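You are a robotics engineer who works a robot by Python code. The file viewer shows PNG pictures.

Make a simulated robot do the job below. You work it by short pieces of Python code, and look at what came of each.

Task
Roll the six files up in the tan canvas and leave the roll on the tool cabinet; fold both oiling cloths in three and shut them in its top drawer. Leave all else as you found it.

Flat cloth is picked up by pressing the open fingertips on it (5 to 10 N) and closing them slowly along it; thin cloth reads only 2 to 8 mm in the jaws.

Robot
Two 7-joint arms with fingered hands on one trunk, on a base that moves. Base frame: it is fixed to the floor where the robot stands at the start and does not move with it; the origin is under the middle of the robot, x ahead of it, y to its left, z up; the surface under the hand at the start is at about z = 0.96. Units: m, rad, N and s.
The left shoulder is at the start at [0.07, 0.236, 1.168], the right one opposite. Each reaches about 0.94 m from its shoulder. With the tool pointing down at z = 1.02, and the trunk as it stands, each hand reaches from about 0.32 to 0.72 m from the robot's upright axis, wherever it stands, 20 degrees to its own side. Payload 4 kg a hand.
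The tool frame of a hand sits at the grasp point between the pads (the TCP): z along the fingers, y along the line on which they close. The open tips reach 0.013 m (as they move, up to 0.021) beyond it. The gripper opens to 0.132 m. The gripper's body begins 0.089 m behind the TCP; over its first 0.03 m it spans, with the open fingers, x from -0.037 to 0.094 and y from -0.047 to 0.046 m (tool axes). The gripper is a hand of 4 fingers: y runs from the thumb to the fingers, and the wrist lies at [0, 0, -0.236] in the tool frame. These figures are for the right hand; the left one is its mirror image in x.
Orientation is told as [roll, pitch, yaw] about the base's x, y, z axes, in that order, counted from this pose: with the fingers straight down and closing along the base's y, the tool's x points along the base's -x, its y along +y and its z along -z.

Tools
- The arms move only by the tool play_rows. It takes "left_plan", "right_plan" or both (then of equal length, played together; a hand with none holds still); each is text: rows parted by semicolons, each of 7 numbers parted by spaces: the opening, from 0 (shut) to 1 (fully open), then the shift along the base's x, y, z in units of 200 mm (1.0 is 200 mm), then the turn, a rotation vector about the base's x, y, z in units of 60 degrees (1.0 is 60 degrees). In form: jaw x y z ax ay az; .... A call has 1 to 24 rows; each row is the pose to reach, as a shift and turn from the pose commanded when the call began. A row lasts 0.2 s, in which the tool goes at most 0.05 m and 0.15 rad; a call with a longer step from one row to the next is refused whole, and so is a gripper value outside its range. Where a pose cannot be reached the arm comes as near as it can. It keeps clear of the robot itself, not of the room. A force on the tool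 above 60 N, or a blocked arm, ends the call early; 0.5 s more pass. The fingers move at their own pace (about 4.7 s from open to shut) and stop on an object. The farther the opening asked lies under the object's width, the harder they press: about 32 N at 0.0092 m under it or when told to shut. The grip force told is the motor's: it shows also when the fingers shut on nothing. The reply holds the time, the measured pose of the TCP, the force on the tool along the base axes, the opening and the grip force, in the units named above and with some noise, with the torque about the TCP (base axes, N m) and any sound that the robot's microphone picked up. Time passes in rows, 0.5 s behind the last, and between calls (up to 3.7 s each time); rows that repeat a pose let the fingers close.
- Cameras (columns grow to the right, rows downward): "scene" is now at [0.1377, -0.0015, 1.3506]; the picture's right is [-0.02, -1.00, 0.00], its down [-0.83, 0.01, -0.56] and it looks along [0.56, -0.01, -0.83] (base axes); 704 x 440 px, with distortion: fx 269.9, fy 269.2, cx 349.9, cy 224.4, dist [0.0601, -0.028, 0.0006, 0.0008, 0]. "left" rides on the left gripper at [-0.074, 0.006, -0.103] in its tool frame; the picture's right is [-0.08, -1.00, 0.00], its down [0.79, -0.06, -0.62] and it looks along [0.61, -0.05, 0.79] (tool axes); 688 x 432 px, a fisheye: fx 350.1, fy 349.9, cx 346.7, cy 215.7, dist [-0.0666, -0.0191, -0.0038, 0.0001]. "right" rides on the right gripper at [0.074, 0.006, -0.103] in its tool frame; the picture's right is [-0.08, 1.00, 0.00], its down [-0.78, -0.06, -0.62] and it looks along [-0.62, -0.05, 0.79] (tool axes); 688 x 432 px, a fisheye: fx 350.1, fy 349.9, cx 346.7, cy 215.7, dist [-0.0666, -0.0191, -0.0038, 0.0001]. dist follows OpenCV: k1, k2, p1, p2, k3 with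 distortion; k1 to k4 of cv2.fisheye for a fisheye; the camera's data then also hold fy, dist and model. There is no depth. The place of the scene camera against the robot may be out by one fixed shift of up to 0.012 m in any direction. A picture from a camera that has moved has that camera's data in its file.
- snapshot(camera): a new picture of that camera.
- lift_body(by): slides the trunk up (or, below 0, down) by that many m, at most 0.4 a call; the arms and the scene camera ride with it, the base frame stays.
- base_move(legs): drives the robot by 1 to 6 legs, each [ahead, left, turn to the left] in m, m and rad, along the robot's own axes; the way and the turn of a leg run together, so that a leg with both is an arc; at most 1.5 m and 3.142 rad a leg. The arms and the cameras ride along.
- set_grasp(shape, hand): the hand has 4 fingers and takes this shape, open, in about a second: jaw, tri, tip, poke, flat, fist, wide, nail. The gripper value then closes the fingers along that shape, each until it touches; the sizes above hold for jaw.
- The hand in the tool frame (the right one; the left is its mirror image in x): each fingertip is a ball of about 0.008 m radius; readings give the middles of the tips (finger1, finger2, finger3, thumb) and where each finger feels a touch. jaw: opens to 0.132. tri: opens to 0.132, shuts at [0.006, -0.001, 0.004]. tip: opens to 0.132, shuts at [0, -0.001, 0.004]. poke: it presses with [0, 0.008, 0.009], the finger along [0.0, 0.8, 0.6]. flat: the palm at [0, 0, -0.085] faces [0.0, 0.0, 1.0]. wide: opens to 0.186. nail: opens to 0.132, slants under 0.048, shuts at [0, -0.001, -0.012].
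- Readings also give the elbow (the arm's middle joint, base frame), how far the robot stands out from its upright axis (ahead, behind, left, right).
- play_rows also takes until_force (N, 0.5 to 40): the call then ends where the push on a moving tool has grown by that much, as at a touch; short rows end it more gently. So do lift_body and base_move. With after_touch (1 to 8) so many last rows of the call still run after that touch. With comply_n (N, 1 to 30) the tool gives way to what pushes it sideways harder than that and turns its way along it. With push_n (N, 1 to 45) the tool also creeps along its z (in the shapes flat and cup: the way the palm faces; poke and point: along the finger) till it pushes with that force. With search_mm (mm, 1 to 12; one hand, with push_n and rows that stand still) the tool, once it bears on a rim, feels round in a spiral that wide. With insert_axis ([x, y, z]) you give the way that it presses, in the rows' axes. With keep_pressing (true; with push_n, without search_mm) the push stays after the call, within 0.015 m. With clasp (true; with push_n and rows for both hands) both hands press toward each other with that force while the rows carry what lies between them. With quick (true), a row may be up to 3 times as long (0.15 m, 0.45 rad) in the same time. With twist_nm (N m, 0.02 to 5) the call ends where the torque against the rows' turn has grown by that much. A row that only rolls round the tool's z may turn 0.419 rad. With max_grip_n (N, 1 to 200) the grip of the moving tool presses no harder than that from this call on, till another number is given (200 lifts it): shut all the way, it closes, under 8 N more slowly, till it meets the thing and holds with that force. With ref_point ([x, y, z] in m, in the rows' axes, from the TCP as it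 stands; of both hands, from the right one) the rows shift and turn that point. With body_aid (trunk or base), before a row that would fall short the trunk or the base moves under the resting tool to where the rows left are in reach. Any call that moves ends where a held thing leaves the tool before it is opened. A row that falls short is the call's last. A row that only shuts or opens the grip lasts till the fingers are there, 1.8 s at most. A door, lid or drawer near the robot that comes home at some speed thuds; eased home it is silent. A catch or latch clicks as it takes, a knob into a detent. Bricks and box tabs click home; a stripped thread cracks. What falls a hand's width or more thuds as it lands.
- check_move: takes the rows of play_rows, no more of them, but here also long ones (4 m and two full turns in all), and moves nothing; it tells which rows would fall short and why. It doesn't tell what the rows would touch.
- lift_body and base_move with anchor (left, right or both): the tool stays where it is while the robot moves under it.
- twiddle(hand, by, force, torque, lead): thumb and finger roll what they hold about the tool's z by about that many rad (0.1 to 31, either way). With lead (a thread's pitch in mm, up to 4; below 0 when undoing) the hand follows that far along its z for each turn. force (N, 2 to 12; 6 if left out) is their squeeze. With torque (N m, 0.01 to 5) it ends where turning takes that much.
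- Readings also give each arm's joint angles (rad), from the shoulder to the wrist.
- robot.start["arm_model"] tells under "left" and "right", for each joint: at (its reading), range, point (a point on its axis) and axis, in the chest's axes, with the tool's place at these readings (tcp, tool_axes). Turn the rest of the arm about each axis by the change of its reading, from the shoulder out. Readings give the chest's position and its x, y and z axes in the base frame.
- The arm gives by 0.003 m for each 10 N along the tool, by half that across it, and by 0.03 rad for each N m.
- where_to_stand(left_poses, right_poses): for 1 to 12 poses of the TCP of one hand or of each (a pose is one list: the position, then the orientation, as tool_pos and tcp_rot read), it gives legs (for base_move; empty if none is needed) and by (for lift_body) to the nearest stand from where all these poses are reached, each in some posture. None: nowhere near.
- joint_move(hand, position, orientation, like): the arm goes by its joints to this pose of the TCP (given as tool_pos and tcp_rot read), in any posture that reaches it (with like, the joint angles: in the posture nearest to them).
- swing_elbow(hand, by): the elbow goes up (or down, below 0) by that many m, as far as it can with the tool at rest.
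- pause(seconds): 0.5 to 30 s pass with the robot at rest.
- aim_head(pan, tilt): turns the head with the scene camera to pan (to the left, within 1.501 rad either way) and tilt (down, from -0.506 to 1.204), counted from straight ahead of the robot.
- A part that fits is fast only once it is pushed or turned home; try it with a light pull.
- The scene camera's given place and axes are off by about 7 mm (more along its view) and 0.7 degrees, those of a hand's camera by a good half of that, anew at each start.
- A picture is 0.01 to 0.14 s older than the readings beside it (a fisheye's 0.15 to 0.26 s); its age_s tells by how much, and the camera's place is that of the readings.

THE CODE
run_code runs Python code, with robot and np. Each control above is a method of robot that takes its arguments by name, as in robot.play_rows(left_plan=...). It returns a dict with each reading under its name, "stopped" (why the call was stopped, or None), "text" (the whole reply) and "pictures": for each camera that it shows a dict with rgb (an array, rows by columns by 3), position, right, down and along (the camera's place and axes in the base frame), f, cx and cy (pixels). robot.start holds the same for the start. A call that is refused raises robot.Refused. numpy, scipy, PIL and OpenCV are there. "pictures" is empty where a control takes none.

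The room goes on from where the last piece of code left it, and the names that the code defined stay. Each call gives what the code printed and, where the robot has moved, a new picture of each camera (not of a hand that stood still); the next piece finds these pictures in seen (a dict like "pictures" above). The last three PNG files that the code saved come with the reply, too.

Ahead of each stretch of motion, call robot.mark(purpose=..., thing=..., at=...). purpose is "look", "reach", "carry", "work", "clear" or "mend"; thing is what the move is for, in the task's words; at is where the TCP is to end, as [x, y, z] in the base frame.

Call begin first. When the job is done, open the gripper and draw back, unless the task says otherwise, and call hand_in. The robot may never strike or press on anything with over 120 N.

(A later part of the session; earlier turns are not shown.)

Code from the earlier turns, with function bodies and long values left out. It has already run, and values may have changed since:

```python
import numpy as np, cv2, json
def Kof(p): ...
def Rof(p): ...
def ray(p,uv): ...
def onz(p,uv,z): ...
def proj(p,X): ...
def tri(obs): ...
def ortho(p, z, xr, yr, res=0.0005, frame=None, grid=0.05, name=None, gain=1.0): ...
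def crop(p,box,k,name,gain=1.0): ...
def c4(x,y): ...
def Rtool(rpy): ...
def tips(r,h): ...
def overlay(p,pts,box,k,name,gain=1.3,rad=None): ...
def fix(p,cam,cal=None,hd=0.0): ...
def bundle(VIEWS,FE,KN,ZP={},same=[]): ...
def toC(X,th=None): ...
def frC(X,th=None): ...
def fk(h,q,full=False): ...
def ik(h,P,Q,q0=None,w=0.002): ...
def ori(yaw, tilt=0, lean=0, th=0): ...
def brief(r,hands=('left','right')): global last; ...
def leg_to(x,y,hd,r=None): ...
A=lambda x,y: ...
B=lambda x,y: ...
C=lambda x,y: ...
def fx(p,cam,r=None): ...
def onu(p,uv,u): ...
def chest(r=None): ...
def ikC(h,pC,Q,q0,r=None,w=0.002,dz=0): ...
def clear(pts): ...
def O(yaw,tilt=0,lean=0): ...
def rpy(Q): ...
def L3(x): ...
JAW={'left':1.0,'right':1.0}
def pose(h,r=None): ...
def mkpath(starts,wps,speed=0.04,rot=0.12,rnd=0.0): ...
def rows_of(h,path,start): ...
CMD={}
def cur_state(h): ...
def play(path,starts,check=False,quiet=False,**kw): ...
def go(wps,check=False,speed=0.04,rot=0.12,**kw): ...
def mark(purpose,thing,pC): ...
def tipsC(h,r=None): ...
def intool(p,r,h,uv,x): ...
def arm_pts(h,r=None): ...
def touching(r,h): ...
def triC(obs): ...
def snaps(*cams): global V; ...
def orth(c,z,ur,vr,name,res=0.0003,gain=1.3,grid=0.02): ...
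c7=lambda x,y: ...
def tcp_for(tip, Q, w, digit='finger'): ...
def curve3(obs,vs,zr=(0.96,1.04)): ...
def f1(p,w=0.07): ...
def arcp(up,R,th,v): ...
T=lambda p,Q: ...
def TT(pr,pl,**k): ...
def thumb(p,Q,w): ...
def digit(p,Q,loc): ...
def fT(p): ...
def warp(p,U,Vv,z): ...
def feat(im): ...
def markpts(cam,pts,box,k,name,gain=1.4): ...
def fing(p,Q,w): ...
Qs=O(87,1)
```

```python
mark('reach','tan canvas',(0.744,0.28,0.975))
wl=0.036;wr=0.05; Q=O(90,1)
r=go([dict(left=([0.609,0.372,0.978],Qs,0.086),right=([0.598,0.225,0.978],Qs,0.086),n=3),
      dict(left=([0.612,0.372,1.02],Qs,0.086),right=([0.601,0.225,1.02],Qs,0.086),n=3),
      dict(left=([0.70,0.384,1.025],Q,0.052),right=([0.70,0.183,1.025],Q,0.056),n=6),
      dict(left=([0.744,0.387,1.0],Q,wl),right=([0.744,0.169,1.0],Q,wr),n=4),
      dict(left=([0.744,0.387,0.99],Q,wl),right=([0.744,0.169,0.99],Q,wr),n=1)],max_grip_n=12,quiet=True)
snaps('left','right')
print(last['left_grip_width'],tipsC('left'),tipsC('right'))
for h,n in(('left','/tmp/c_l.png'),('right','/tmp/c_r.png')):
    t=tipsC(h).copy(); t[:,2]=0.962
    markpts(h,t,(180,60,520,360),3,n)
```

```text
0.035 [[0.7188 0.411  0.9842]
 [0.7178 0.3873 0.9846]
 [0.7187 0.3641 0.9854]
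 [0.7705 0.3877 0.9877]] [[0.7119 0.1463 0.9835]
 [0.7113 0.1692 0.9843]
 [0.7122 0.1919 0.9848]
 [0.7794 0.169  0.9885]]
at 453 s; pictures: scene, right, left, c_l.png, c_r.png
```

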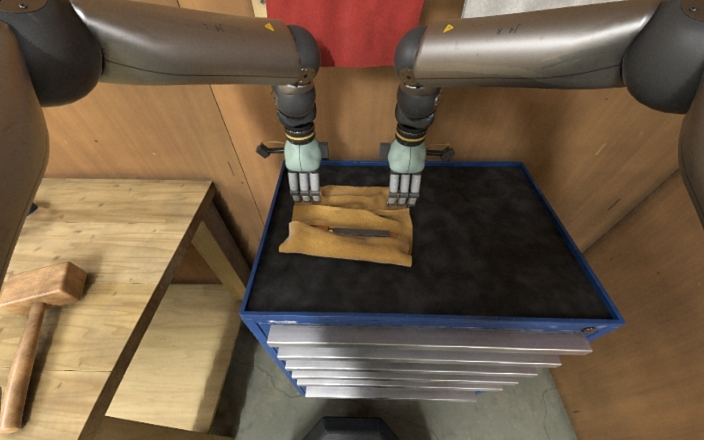

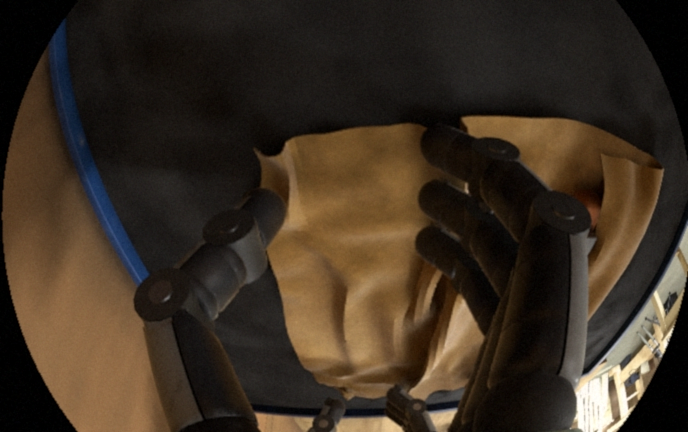

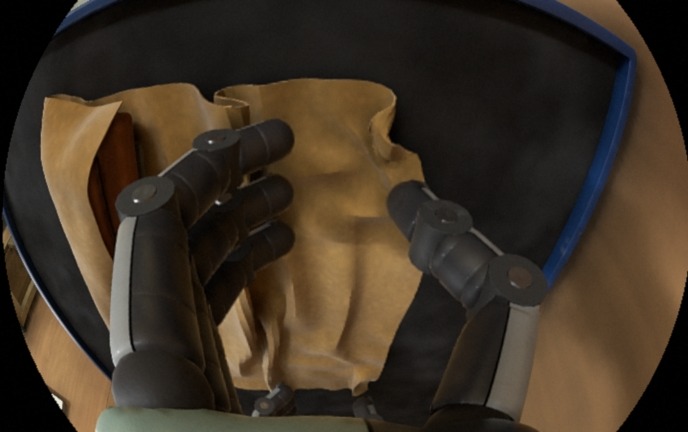

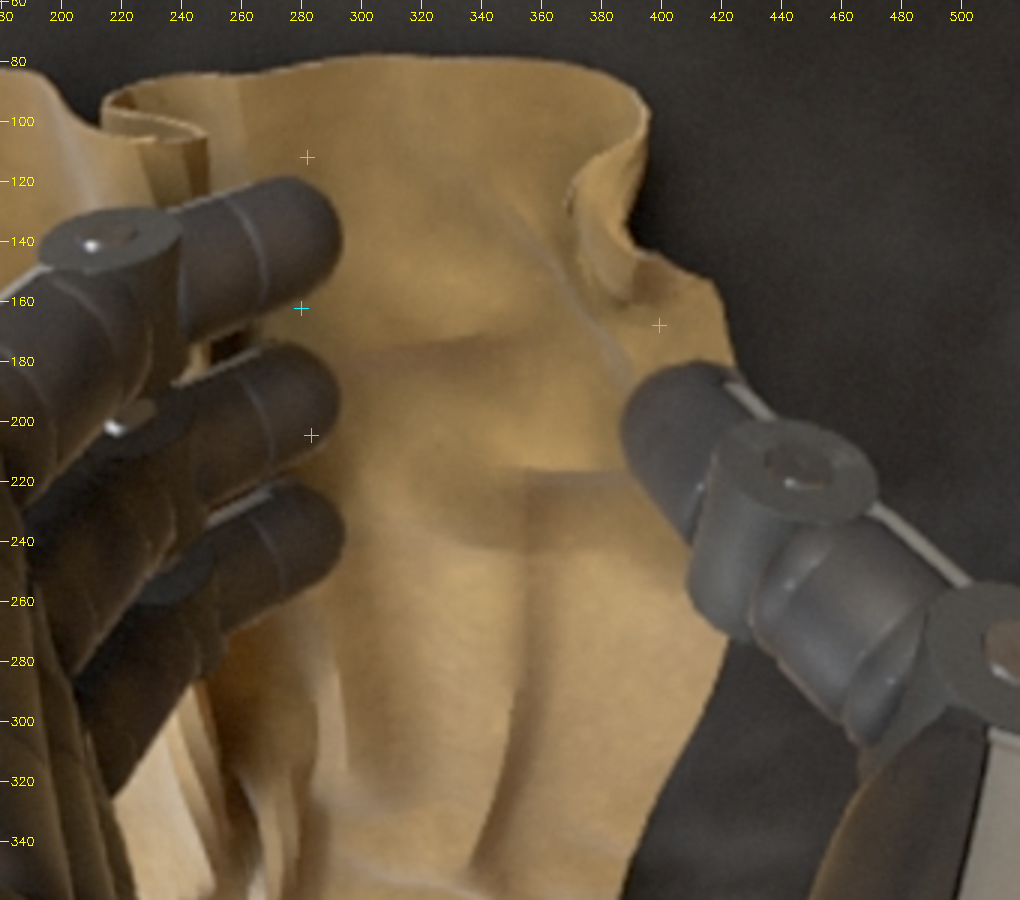

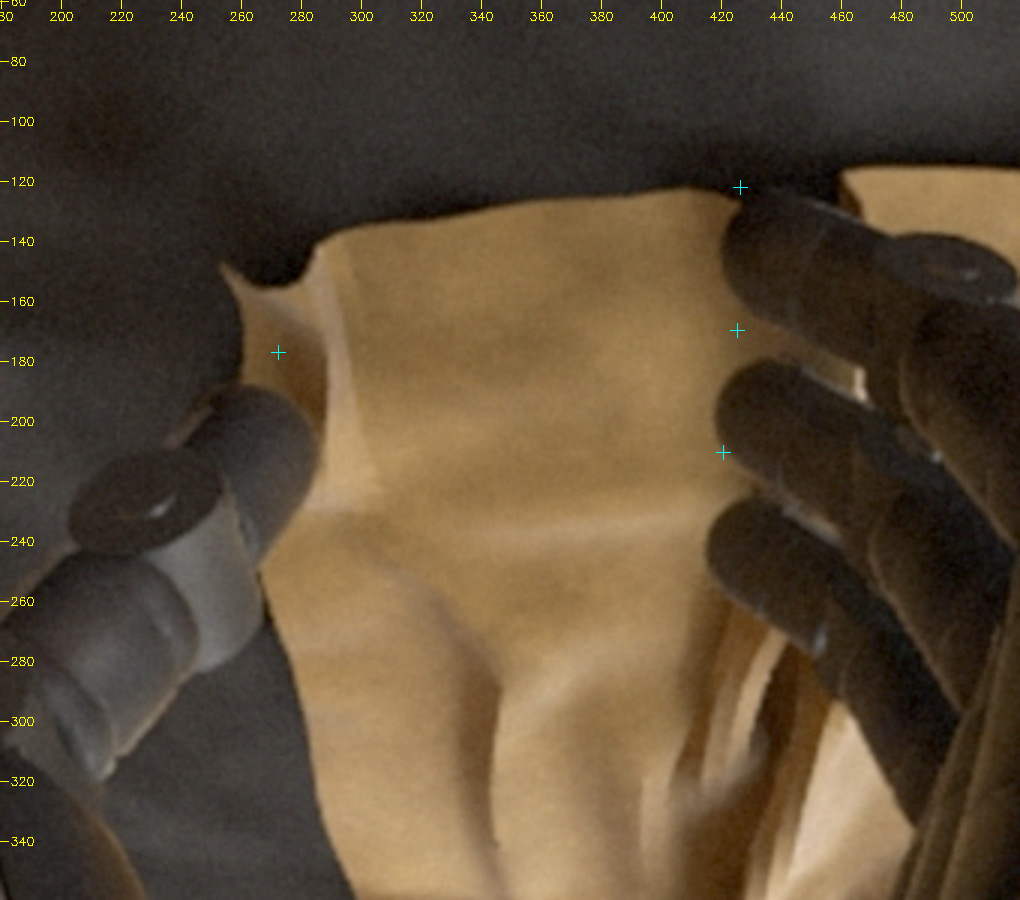

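```python
mark('work','tan canvas',(0.74,0.28,0.973))
wl=0.046; Q=O(90,1)
r=go([dict(left=([0.7435,0.388,0.975],Q,wl),right=([0.742,0.170,0.975],Q,wr),n=3)],until_force=5,quiet=True)
CMD.clear(); a,b=pose('right')[0],pose('left')[0]; print(a,b)
if max(a[2],b[2])<0.978:
    r=go([dict(right=(a,Q,wr),left=(b,Q,wl),n=4),
      dict(right=(a+[-0.004,0,0],Q,0.0),left=(b+[-0.002,0,0],Q,0.0),n=11),
      dict(right=(None,None,None),left=(None,None,None),n=4)],push_n=6,max_grip_n=12)
CMD.clear()
snaps()
crop(V['right'],(200,80,520,400),3,'/tmp/c_r.png',1.5)
crop(V['left'],(180,80,500,400),3,'/tmp/c_l.png',1.4)
```

```text
[0.7431 0.1695 0.9749] [0.7436 0.3884 0.9748]
t 460.8 stopped: None base [0.1633, 0.235, -0.249] chest z 1.2698
  left C [0.7413 0.3876 0.9707] rot [-0.019, 0.0, 1.319] F [0.4 0.7 6.3] w 0.0059 gf 12.1 q [1.897, 0.204, -2.171, 1.239, -1.15, 0.452, -0.531]
  right C [0.7399 0.1701 0.9709] rot [-0.014, -0.004, 1.319] F [ 1.2 -1.1  7.8] w 0.0047 gf 11.9 q [1.892, 0.175, -2.161, 1.223, -1.157, 0.461, -0.513]
   > left_mean force: [0.47, 0.73, 6.35]
   > right_mean force: [0.5, -1.28, 7.2]
   > left joints allow a turn about the tool's z of: [2.618, -3.665]
   > right joints allow a turn about the tool's z of: [3.665, -2.793]
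   > stops so far: 1, the hardest at 90 N
at 461 s; pictures: scene, right, left, c_r.png, c_l.png
```

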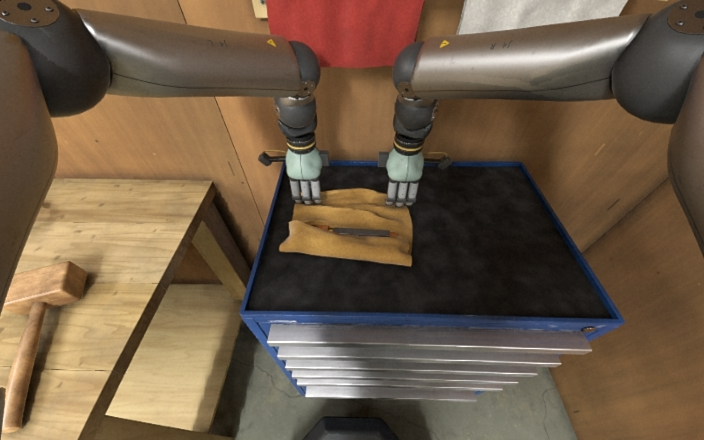

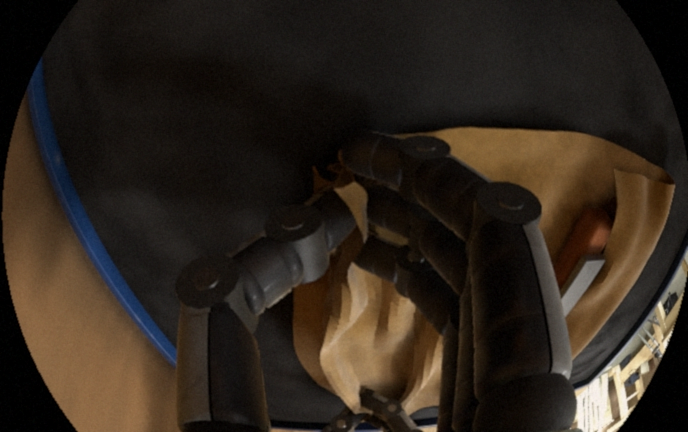

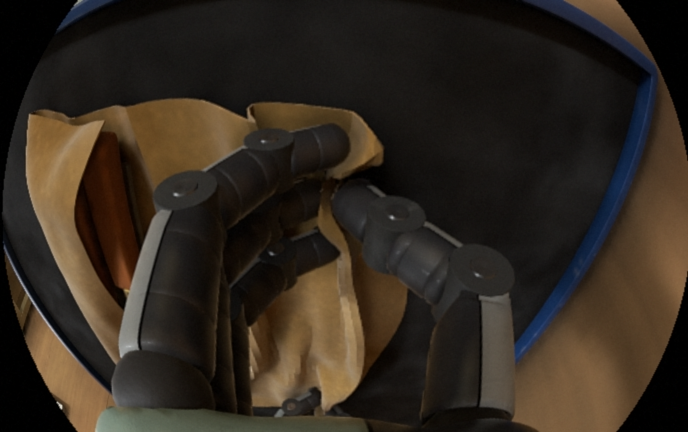

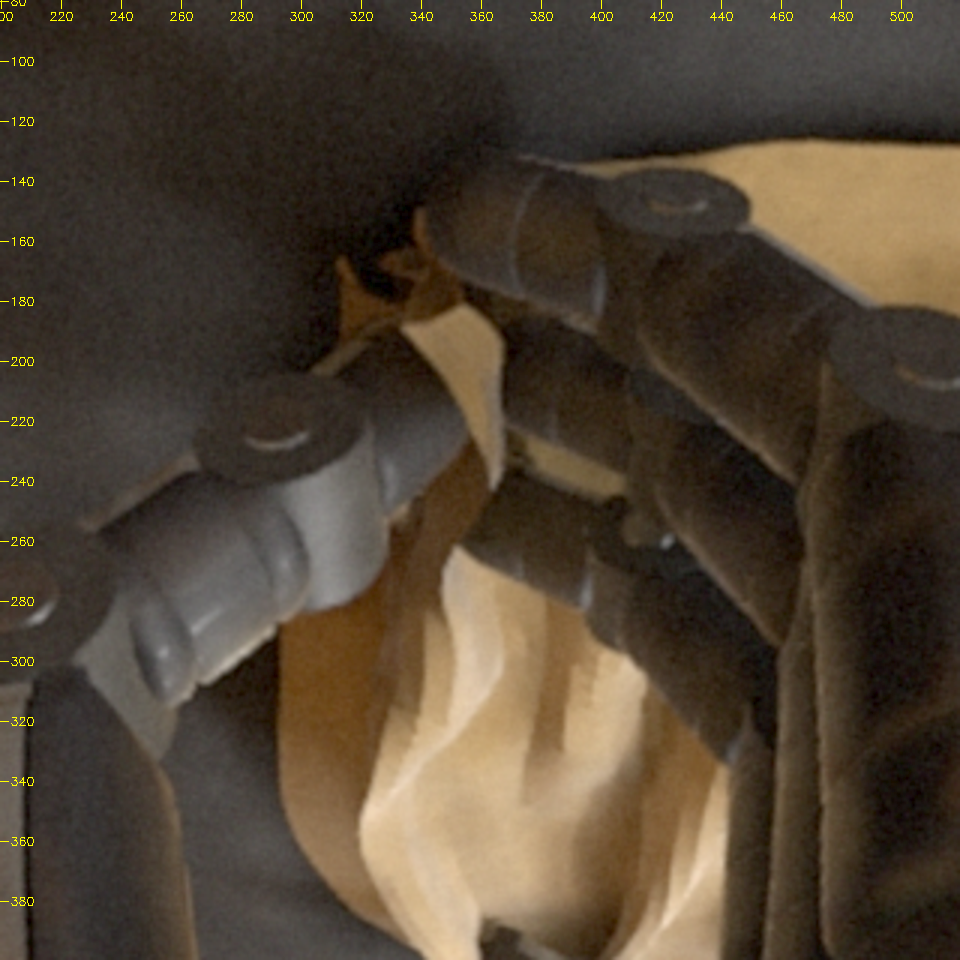

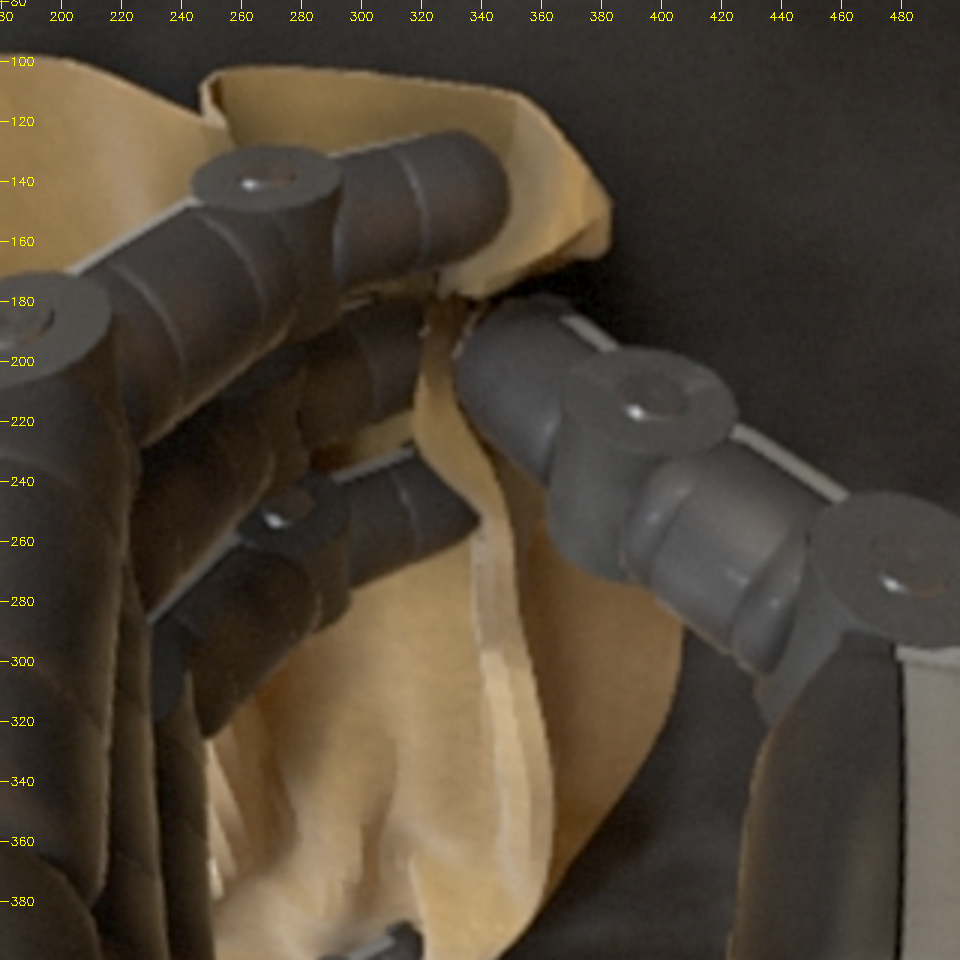

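```python
mark('work','tan canvas',(0.642,0.28,1.092))
path=[(0.739,0.982,2,0.006),(0.724,1.035,5,0.018),(0.69,1.074,5,0.02),(0.645,1.092,3,0.02)]
wps=[dict(left=([u,0.389,z],O(90,t),0),right=([u-0.003,0.169,z],O(90,t),0),s=s) for u,z,t,s in path]
r=go(wps)
snaps()
crop(V['right'],(160,20,560,420),3,'/tmp/c_r.png',1.5)
crop(V['left'],(140,20,540,420),3,'/tmp/c_l.png',1.4)
crop(V['scene'],(250,160,450,280),7,'/tmp/sc.png',1.2)
```

```text
t 463.8 stopped: None base [0.1633, 0.235, -0.249] chest z 1.2698
  left C [0.6452 0.3897 1.0898] rot [-0.049, -0.002, 1.327] F [-0.2  0.   0. ] w 0.0053 gf 11.7 q [2.204, 0.393, -2.059, 1.735, -1.241, 0.483, -0.276]
  right C [0.6413 0.1691 1.089 ] rot [-0.05, 0.003, 1.319] F [-0.2 -0.   0.1] w 0.0 gf 12.1 q [2.192, 0.365, -2.035, 1.737, -1.246, 0.478, -0.243]
   > left joints allow a turn about the tool's z of: [2.967, -3.316]
   > right joints allow a turn about the tool's z of: [3.316, -2.967]
   > stops so far: 1, the hardest at 90 N
at 464 s; pictures: scene, right, left, c_r.png, c_l.png, sc.png
```

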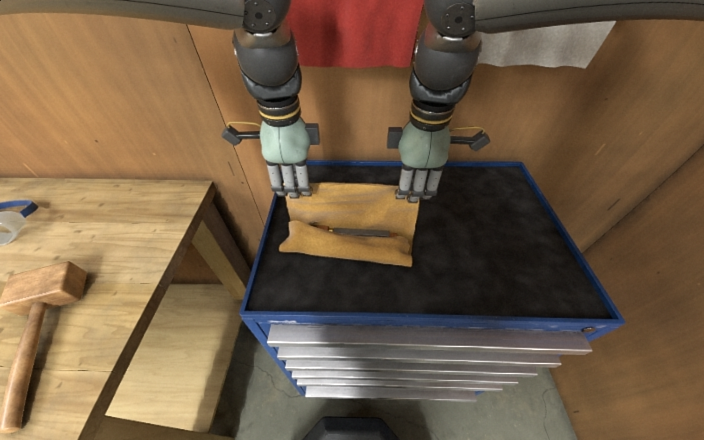

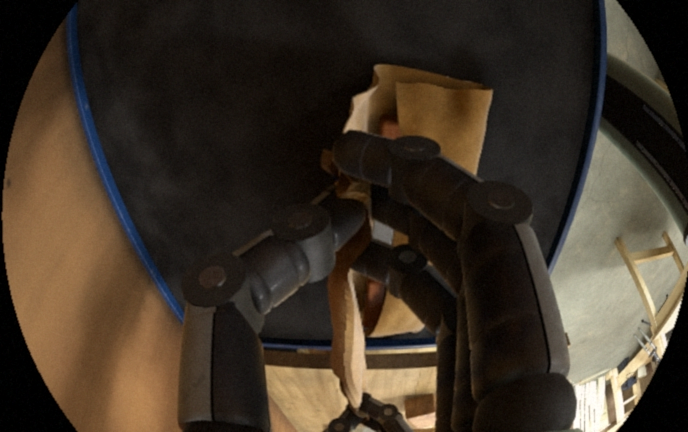

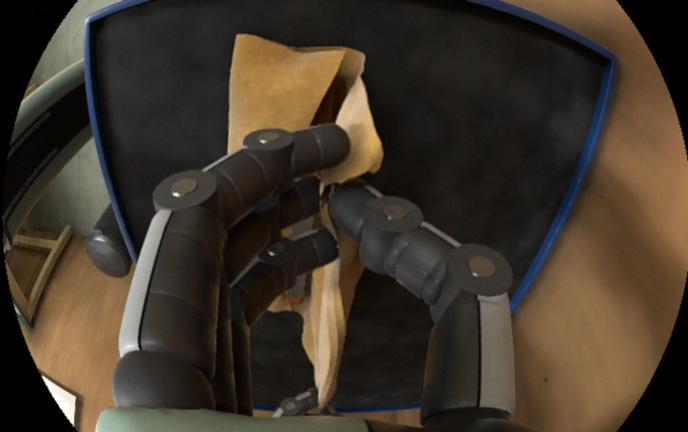

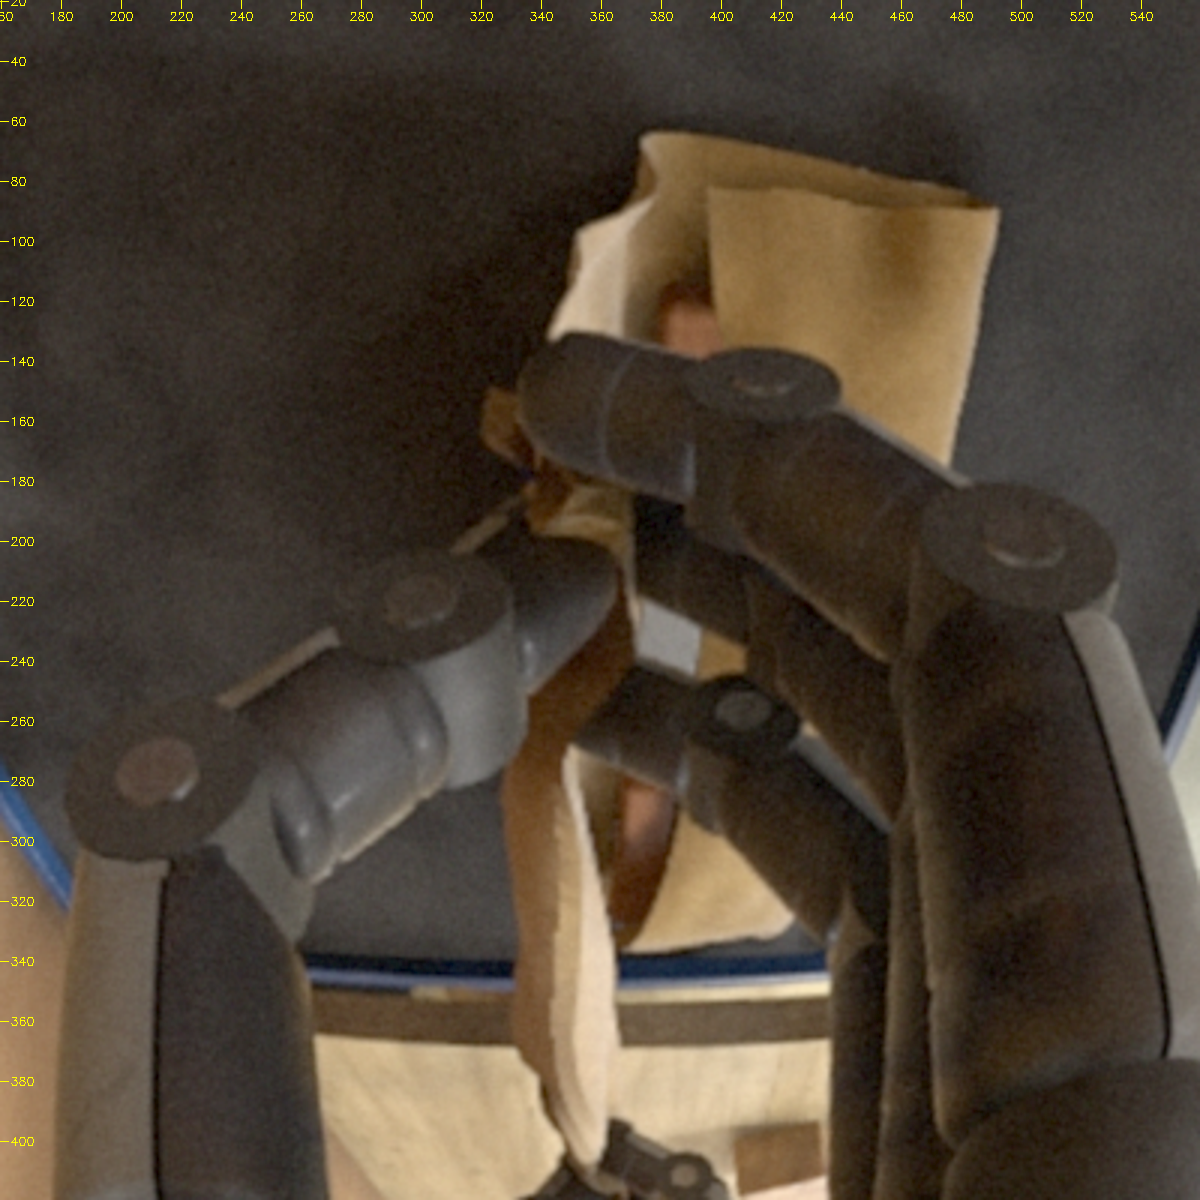

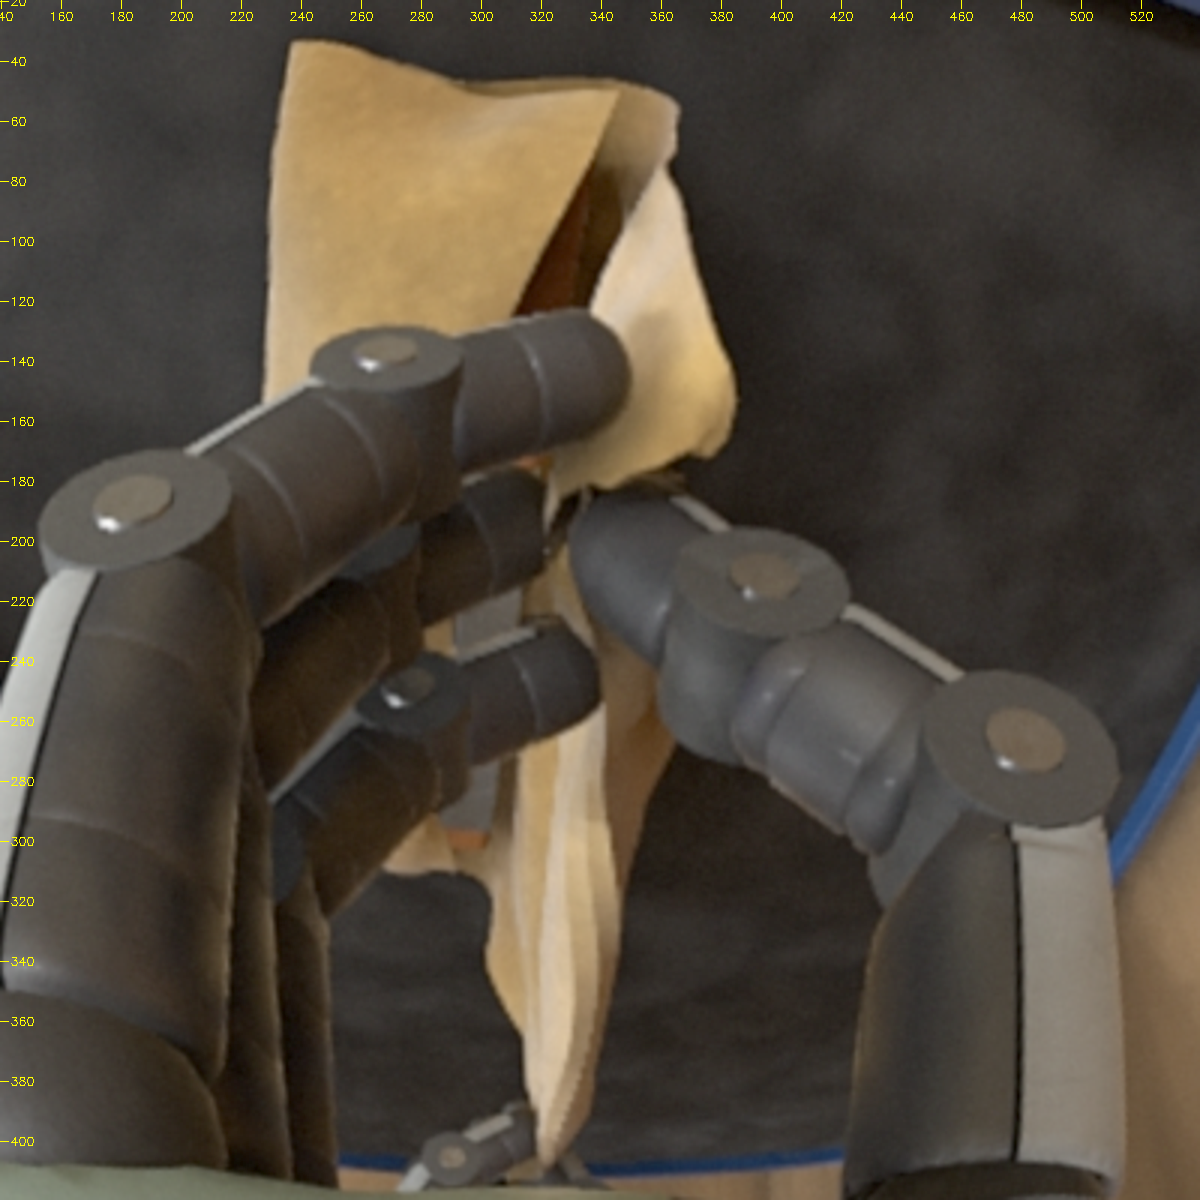

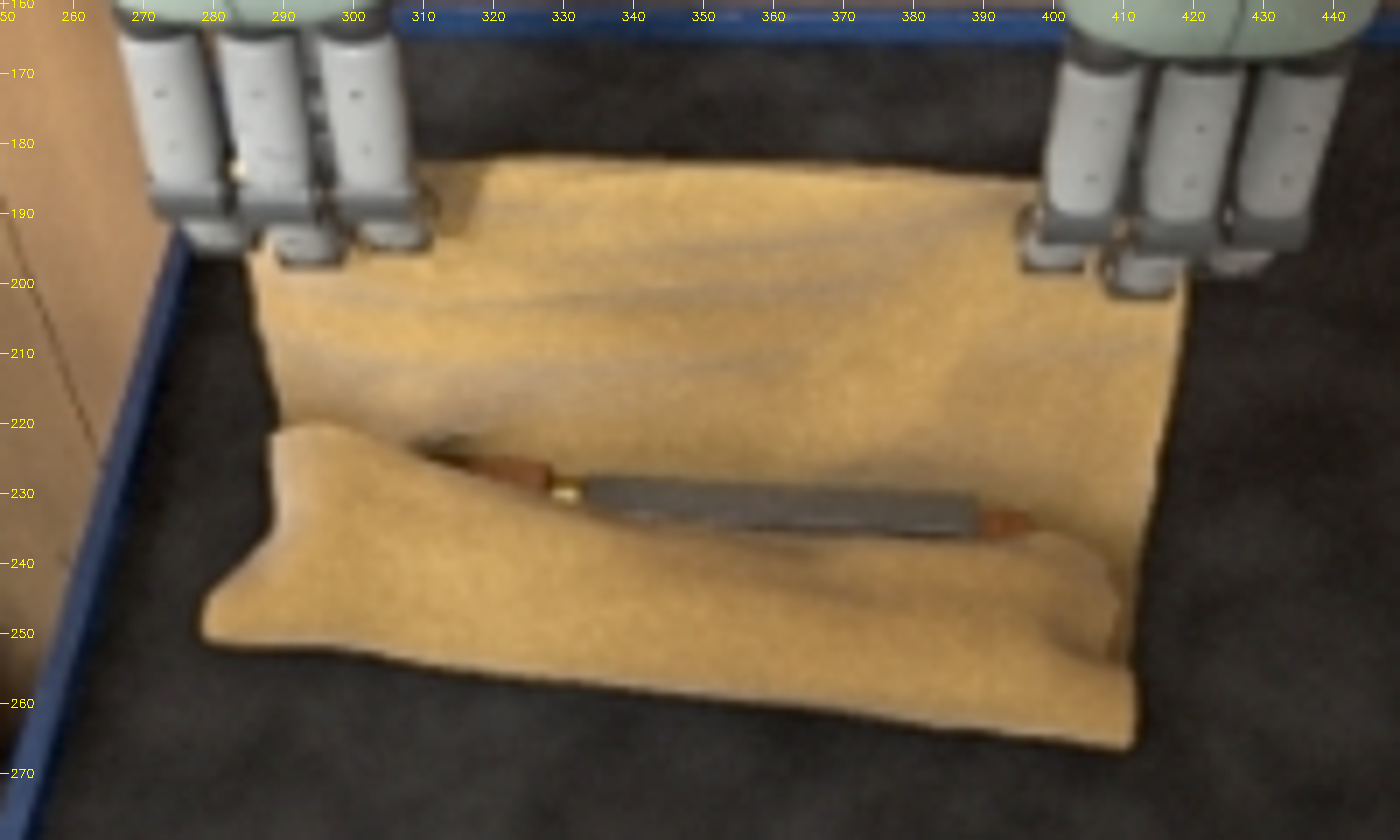

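```python
snaps('scene','left','right')
for h in ('left','right'):
    print(h, pose(h)[0], JAW[h]); print(np.round(tipsC(h),4))
import inspect
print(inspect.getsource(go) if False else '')
from PIL import Image
for c in ('scene','left','right'):
    crop(V[c],(0,0,V[c]['rgb'].shape[1],V[c]['rgb'].shape[0]),2,'/tmp/%s_full.png'%c)
```

```text
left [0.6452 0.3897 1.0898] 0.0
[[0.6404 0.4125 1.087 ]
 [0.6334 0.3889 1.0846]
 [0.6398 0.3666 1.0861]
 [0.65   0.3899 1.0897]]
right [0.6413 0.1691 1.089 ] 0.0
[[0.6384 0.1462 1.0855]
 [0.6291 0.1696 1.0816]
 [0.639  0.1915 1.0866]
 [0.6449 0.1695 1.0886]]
at 464 s; pictures: scene_full.png, left_full.png, right_full.png
```

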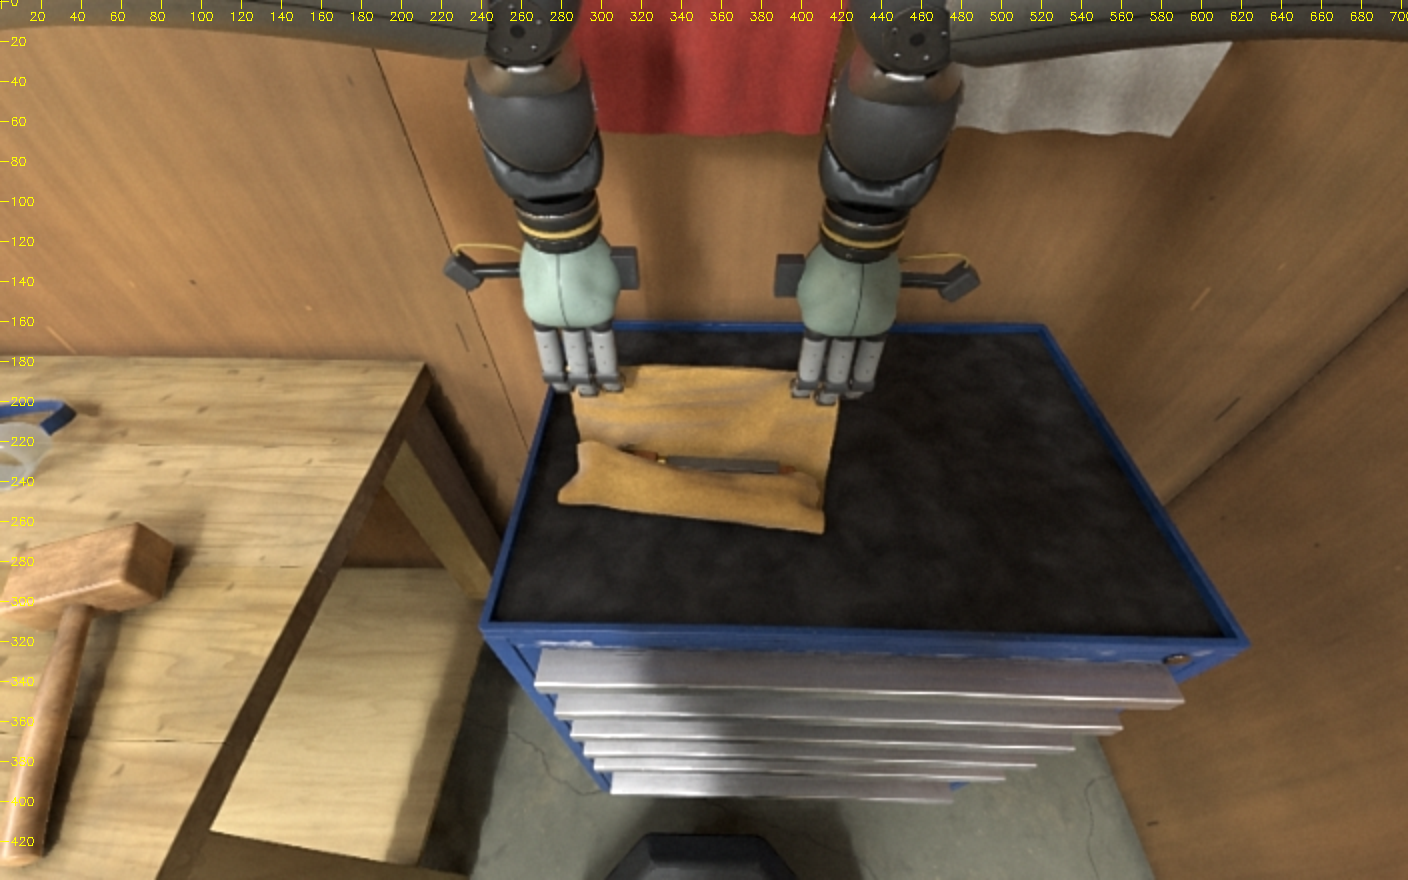

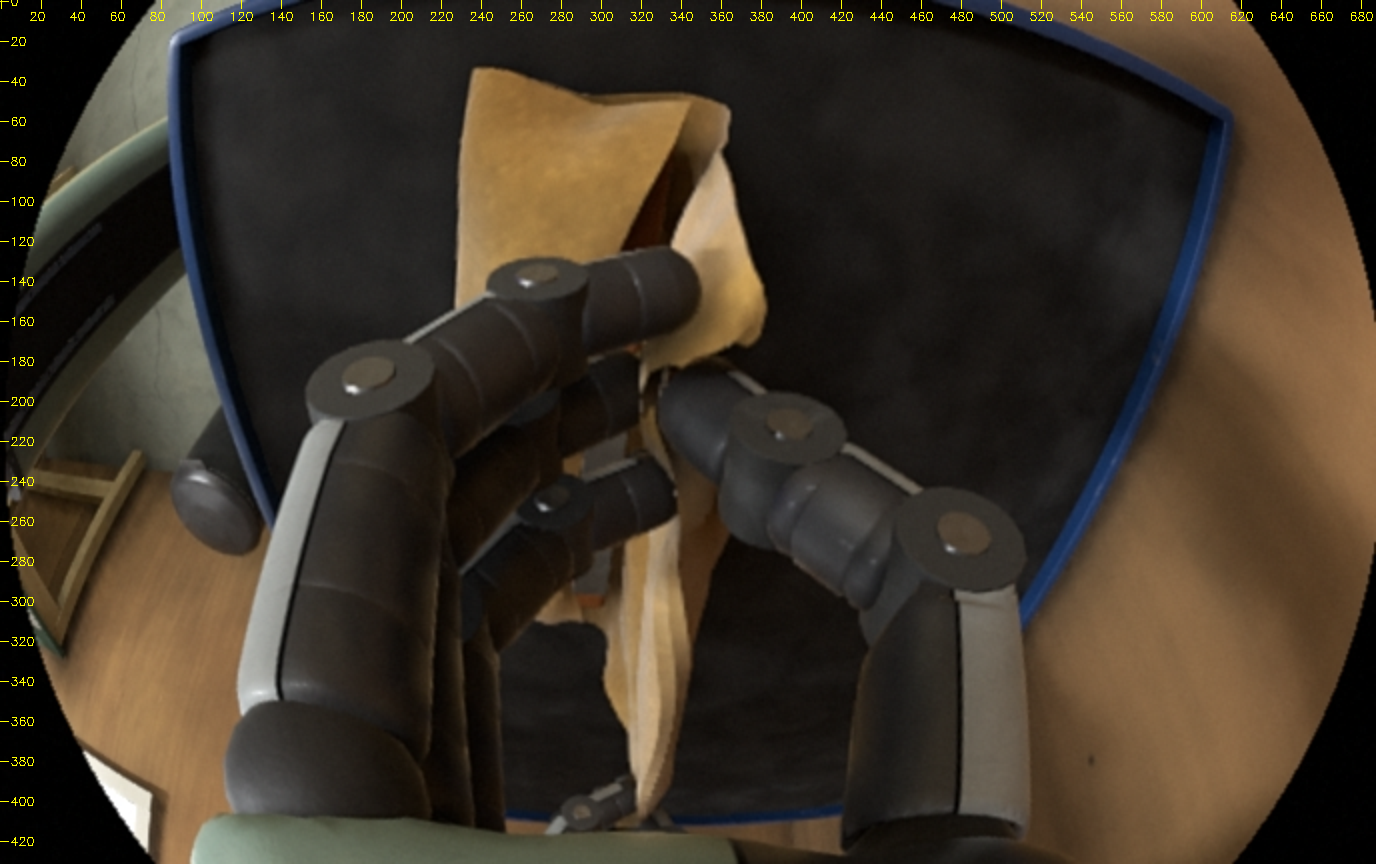

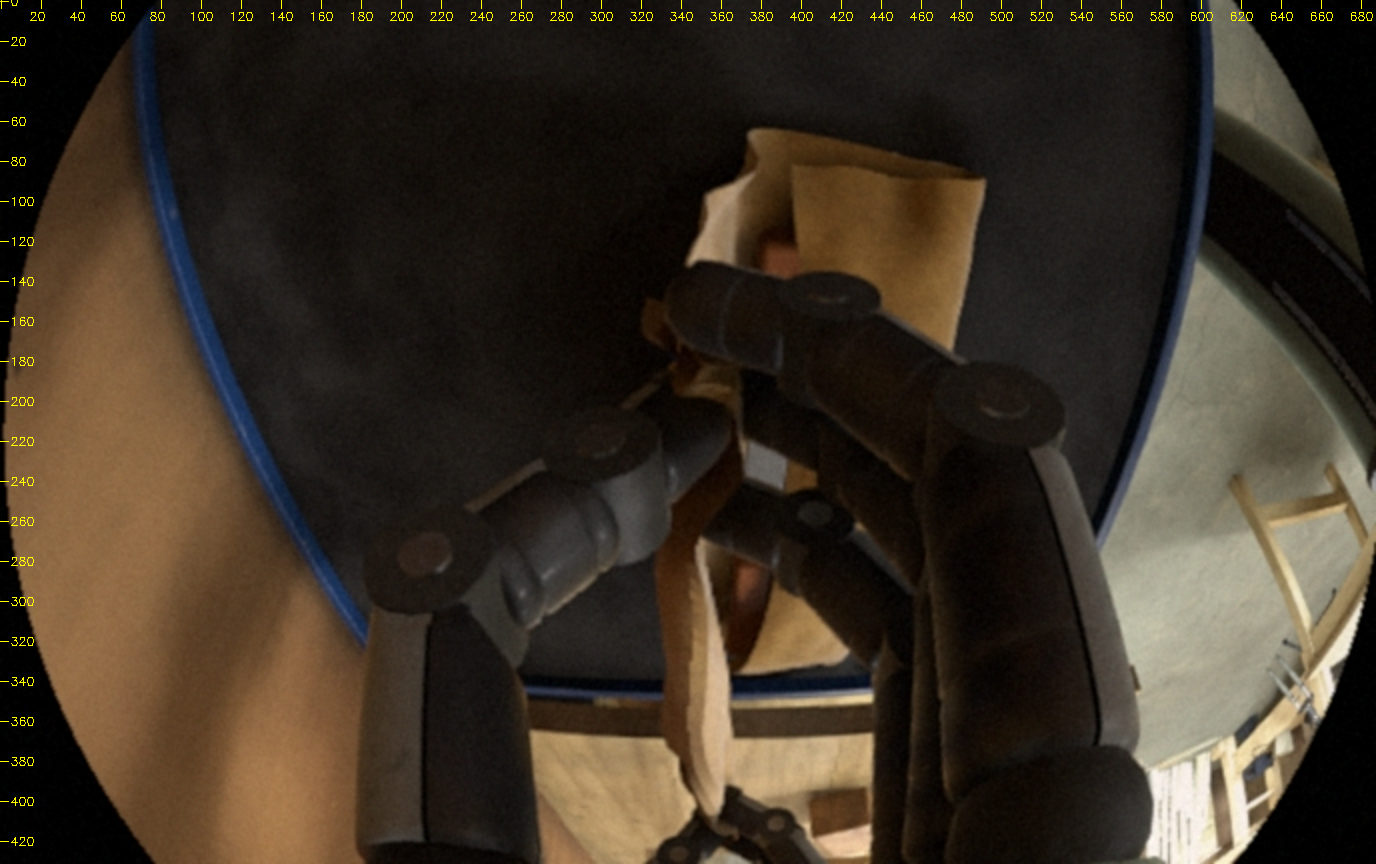

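```python
wps=[]
for a,t,rr in ((15,6,0.111),(30,9,0.110),(45,12,0.108),(60,16,0.106),(72,19,0.104),(82,20,0.102)):
    s,c=np.sin(np.radians(a)),np.cos(np.radians(a))
    wps.append(dict(left=(np.array([0.645-rr*s,0.390,0.979+rr*c]),O(90,t),None),right=(np.array([0.638-rr*s,0.169,0.979+rr*c]),O(90,t),None),n=2))
print(wps[-1]['left'][0],wps[-1]['right'][0])
print(go(wps,check=True))
```

```text
[0.544  0.39   0.9932] [0.537  0.169  0.9932]
12 rows; every row is in reach
left fingertips at the last pose, as now bent (base frame): [[0.626, 0.267, 0.986], [0.615, 0.247, 0.982], [0.615, 0.223, 0.986], [0.629, 0.243, 0.992]]
right fingertips at the last pose, as now bent (base frame): [[0.554, 0.009, 0.986], [0.552, 0.033, 0.98], [0.566, 0.054, 0.987], [0.565, 0.03, 0.99]]
{'stopped': None, 'text': 'every row is in reach\nleft fingertips at the last pose, as now bent (base frame): [[0.626, 0.267, 0.986], [0.615, 0.247, 0.982], [0.615, 0.223, 0.986], [0.629, 0.243, 0.992]]\nright fingertips at the last pose, as now bent (base frame): [[0.554, 0.009, 0.986], [0.552, 0.033, 0.98], [0.566, 0.054, 0.987], [0.565, 0.03, 0.99]]', 'every row is in reach': '', 'left fingertips at the last pose, as now bent (base frame)': [[0.626, 0.267, 0.986], [0.615, 0.247, 0.982], [0.615, 0.223, 0.986], [0.629, 0.243, 0.992]], 'right fingertips at the last pose, as now bent (base frame)': [[0.554, 0.009, 0.986], [0.552, 0.033, 0.98], [0.566, 0.054, 0.987], [0.565, 0.03, 0.99]], 'pictures': {}}
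at 464 s; pictures: scene
```

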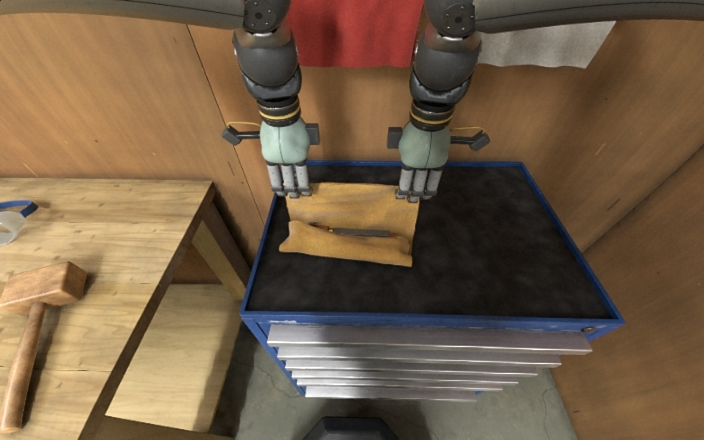

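```python
mark('work','tan canvas',wps[-1]['left'][0])
r=go(wps)
snaps('scene','left','right')
for h in ('left','right'):
    print(h, pose(h)[0]); print(np.round(tipsC(h),4))
crop(V['scene'],(240,150,480,330),5,'/tmp/s.png')
crop(V['left'],(120,0,560,432),2.5,'/tmp/l.png',1.3)
crop(V['right'],(120,0,560,432),2.5,'/tmp/r.png',1.8)
```

```text
t 466.8 stopped: None base [0.1633, 0.235, -0.249] chest z 1.2693
  left C [0.5437 0.3913 0.9912] rot [-0.344, -0.003, 1.327] F [0.1 0.2 0.7] w 0.0053 gf 11.6 q [2.098, 0.464, -2.068, 2.367, -1.164, -0.173, 0.258]
  right C [0.5355 0.1692 0.9903] rot [-0.345, 0.005, 1.319] F [ 0.3 -0.2  0.6] w 0.0 gf 11.6 q [2.086, 0.401, -2.037, 2.368, -1.183, -0.171, 0.33]
   > left joints allow a turn about the tool's z of: [3.316, -2.793]
   > right joints allow a turn about the tool's z of: [2.618, -3.316]
   > stops so far: 1, the hardest at 90 N
left [0.5437 0.3913 0.9912]
[[0.5399 0.4141 0.9872]
 [0.5338 0.3906 0.9828]
 [0.5395 0.3682 0.986 ]
 [0.5483 0.3915 0.9925]]
right [0.5355 0.1692 0.9903]
[[0.5338 0.1463 0.9862]
 [0.5259 0.1696 0.9796]
 [0.5339 0.1916 0.9873]
 [0.5391 0.1696 0.991 ]]
Traceback (most recent call last):
  File "code189", line 7, in <module>
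    crop(V['left'],(120,0,560,432),2.5,'/tmp/l.png',1.3)
    ~~~~^^^^^^^^^^^^^^^^^^^^^^^^^^^^^^^^^^^^^^^^^^^^^^^^
  File "code6", line 65, in crop
    im=np.array(Image.fromarray(p['rgb'][y0:y1,x0:x1]).resize(((x1-x0)*k,(y1-y0)*k),Image.BICUBIC))
                ~~~~~~~~~~~~~~~~~~~~~~~~~~~~~~~~~~~~~~~~~~~~~^^^^^^^^^^^^^^^^^^^^^^^^^^^^^^^^^^^^^
TypeError: 'float' object cannot be interpreted as an integer
at 467 s; pictures: scene, right, left, s.png
```

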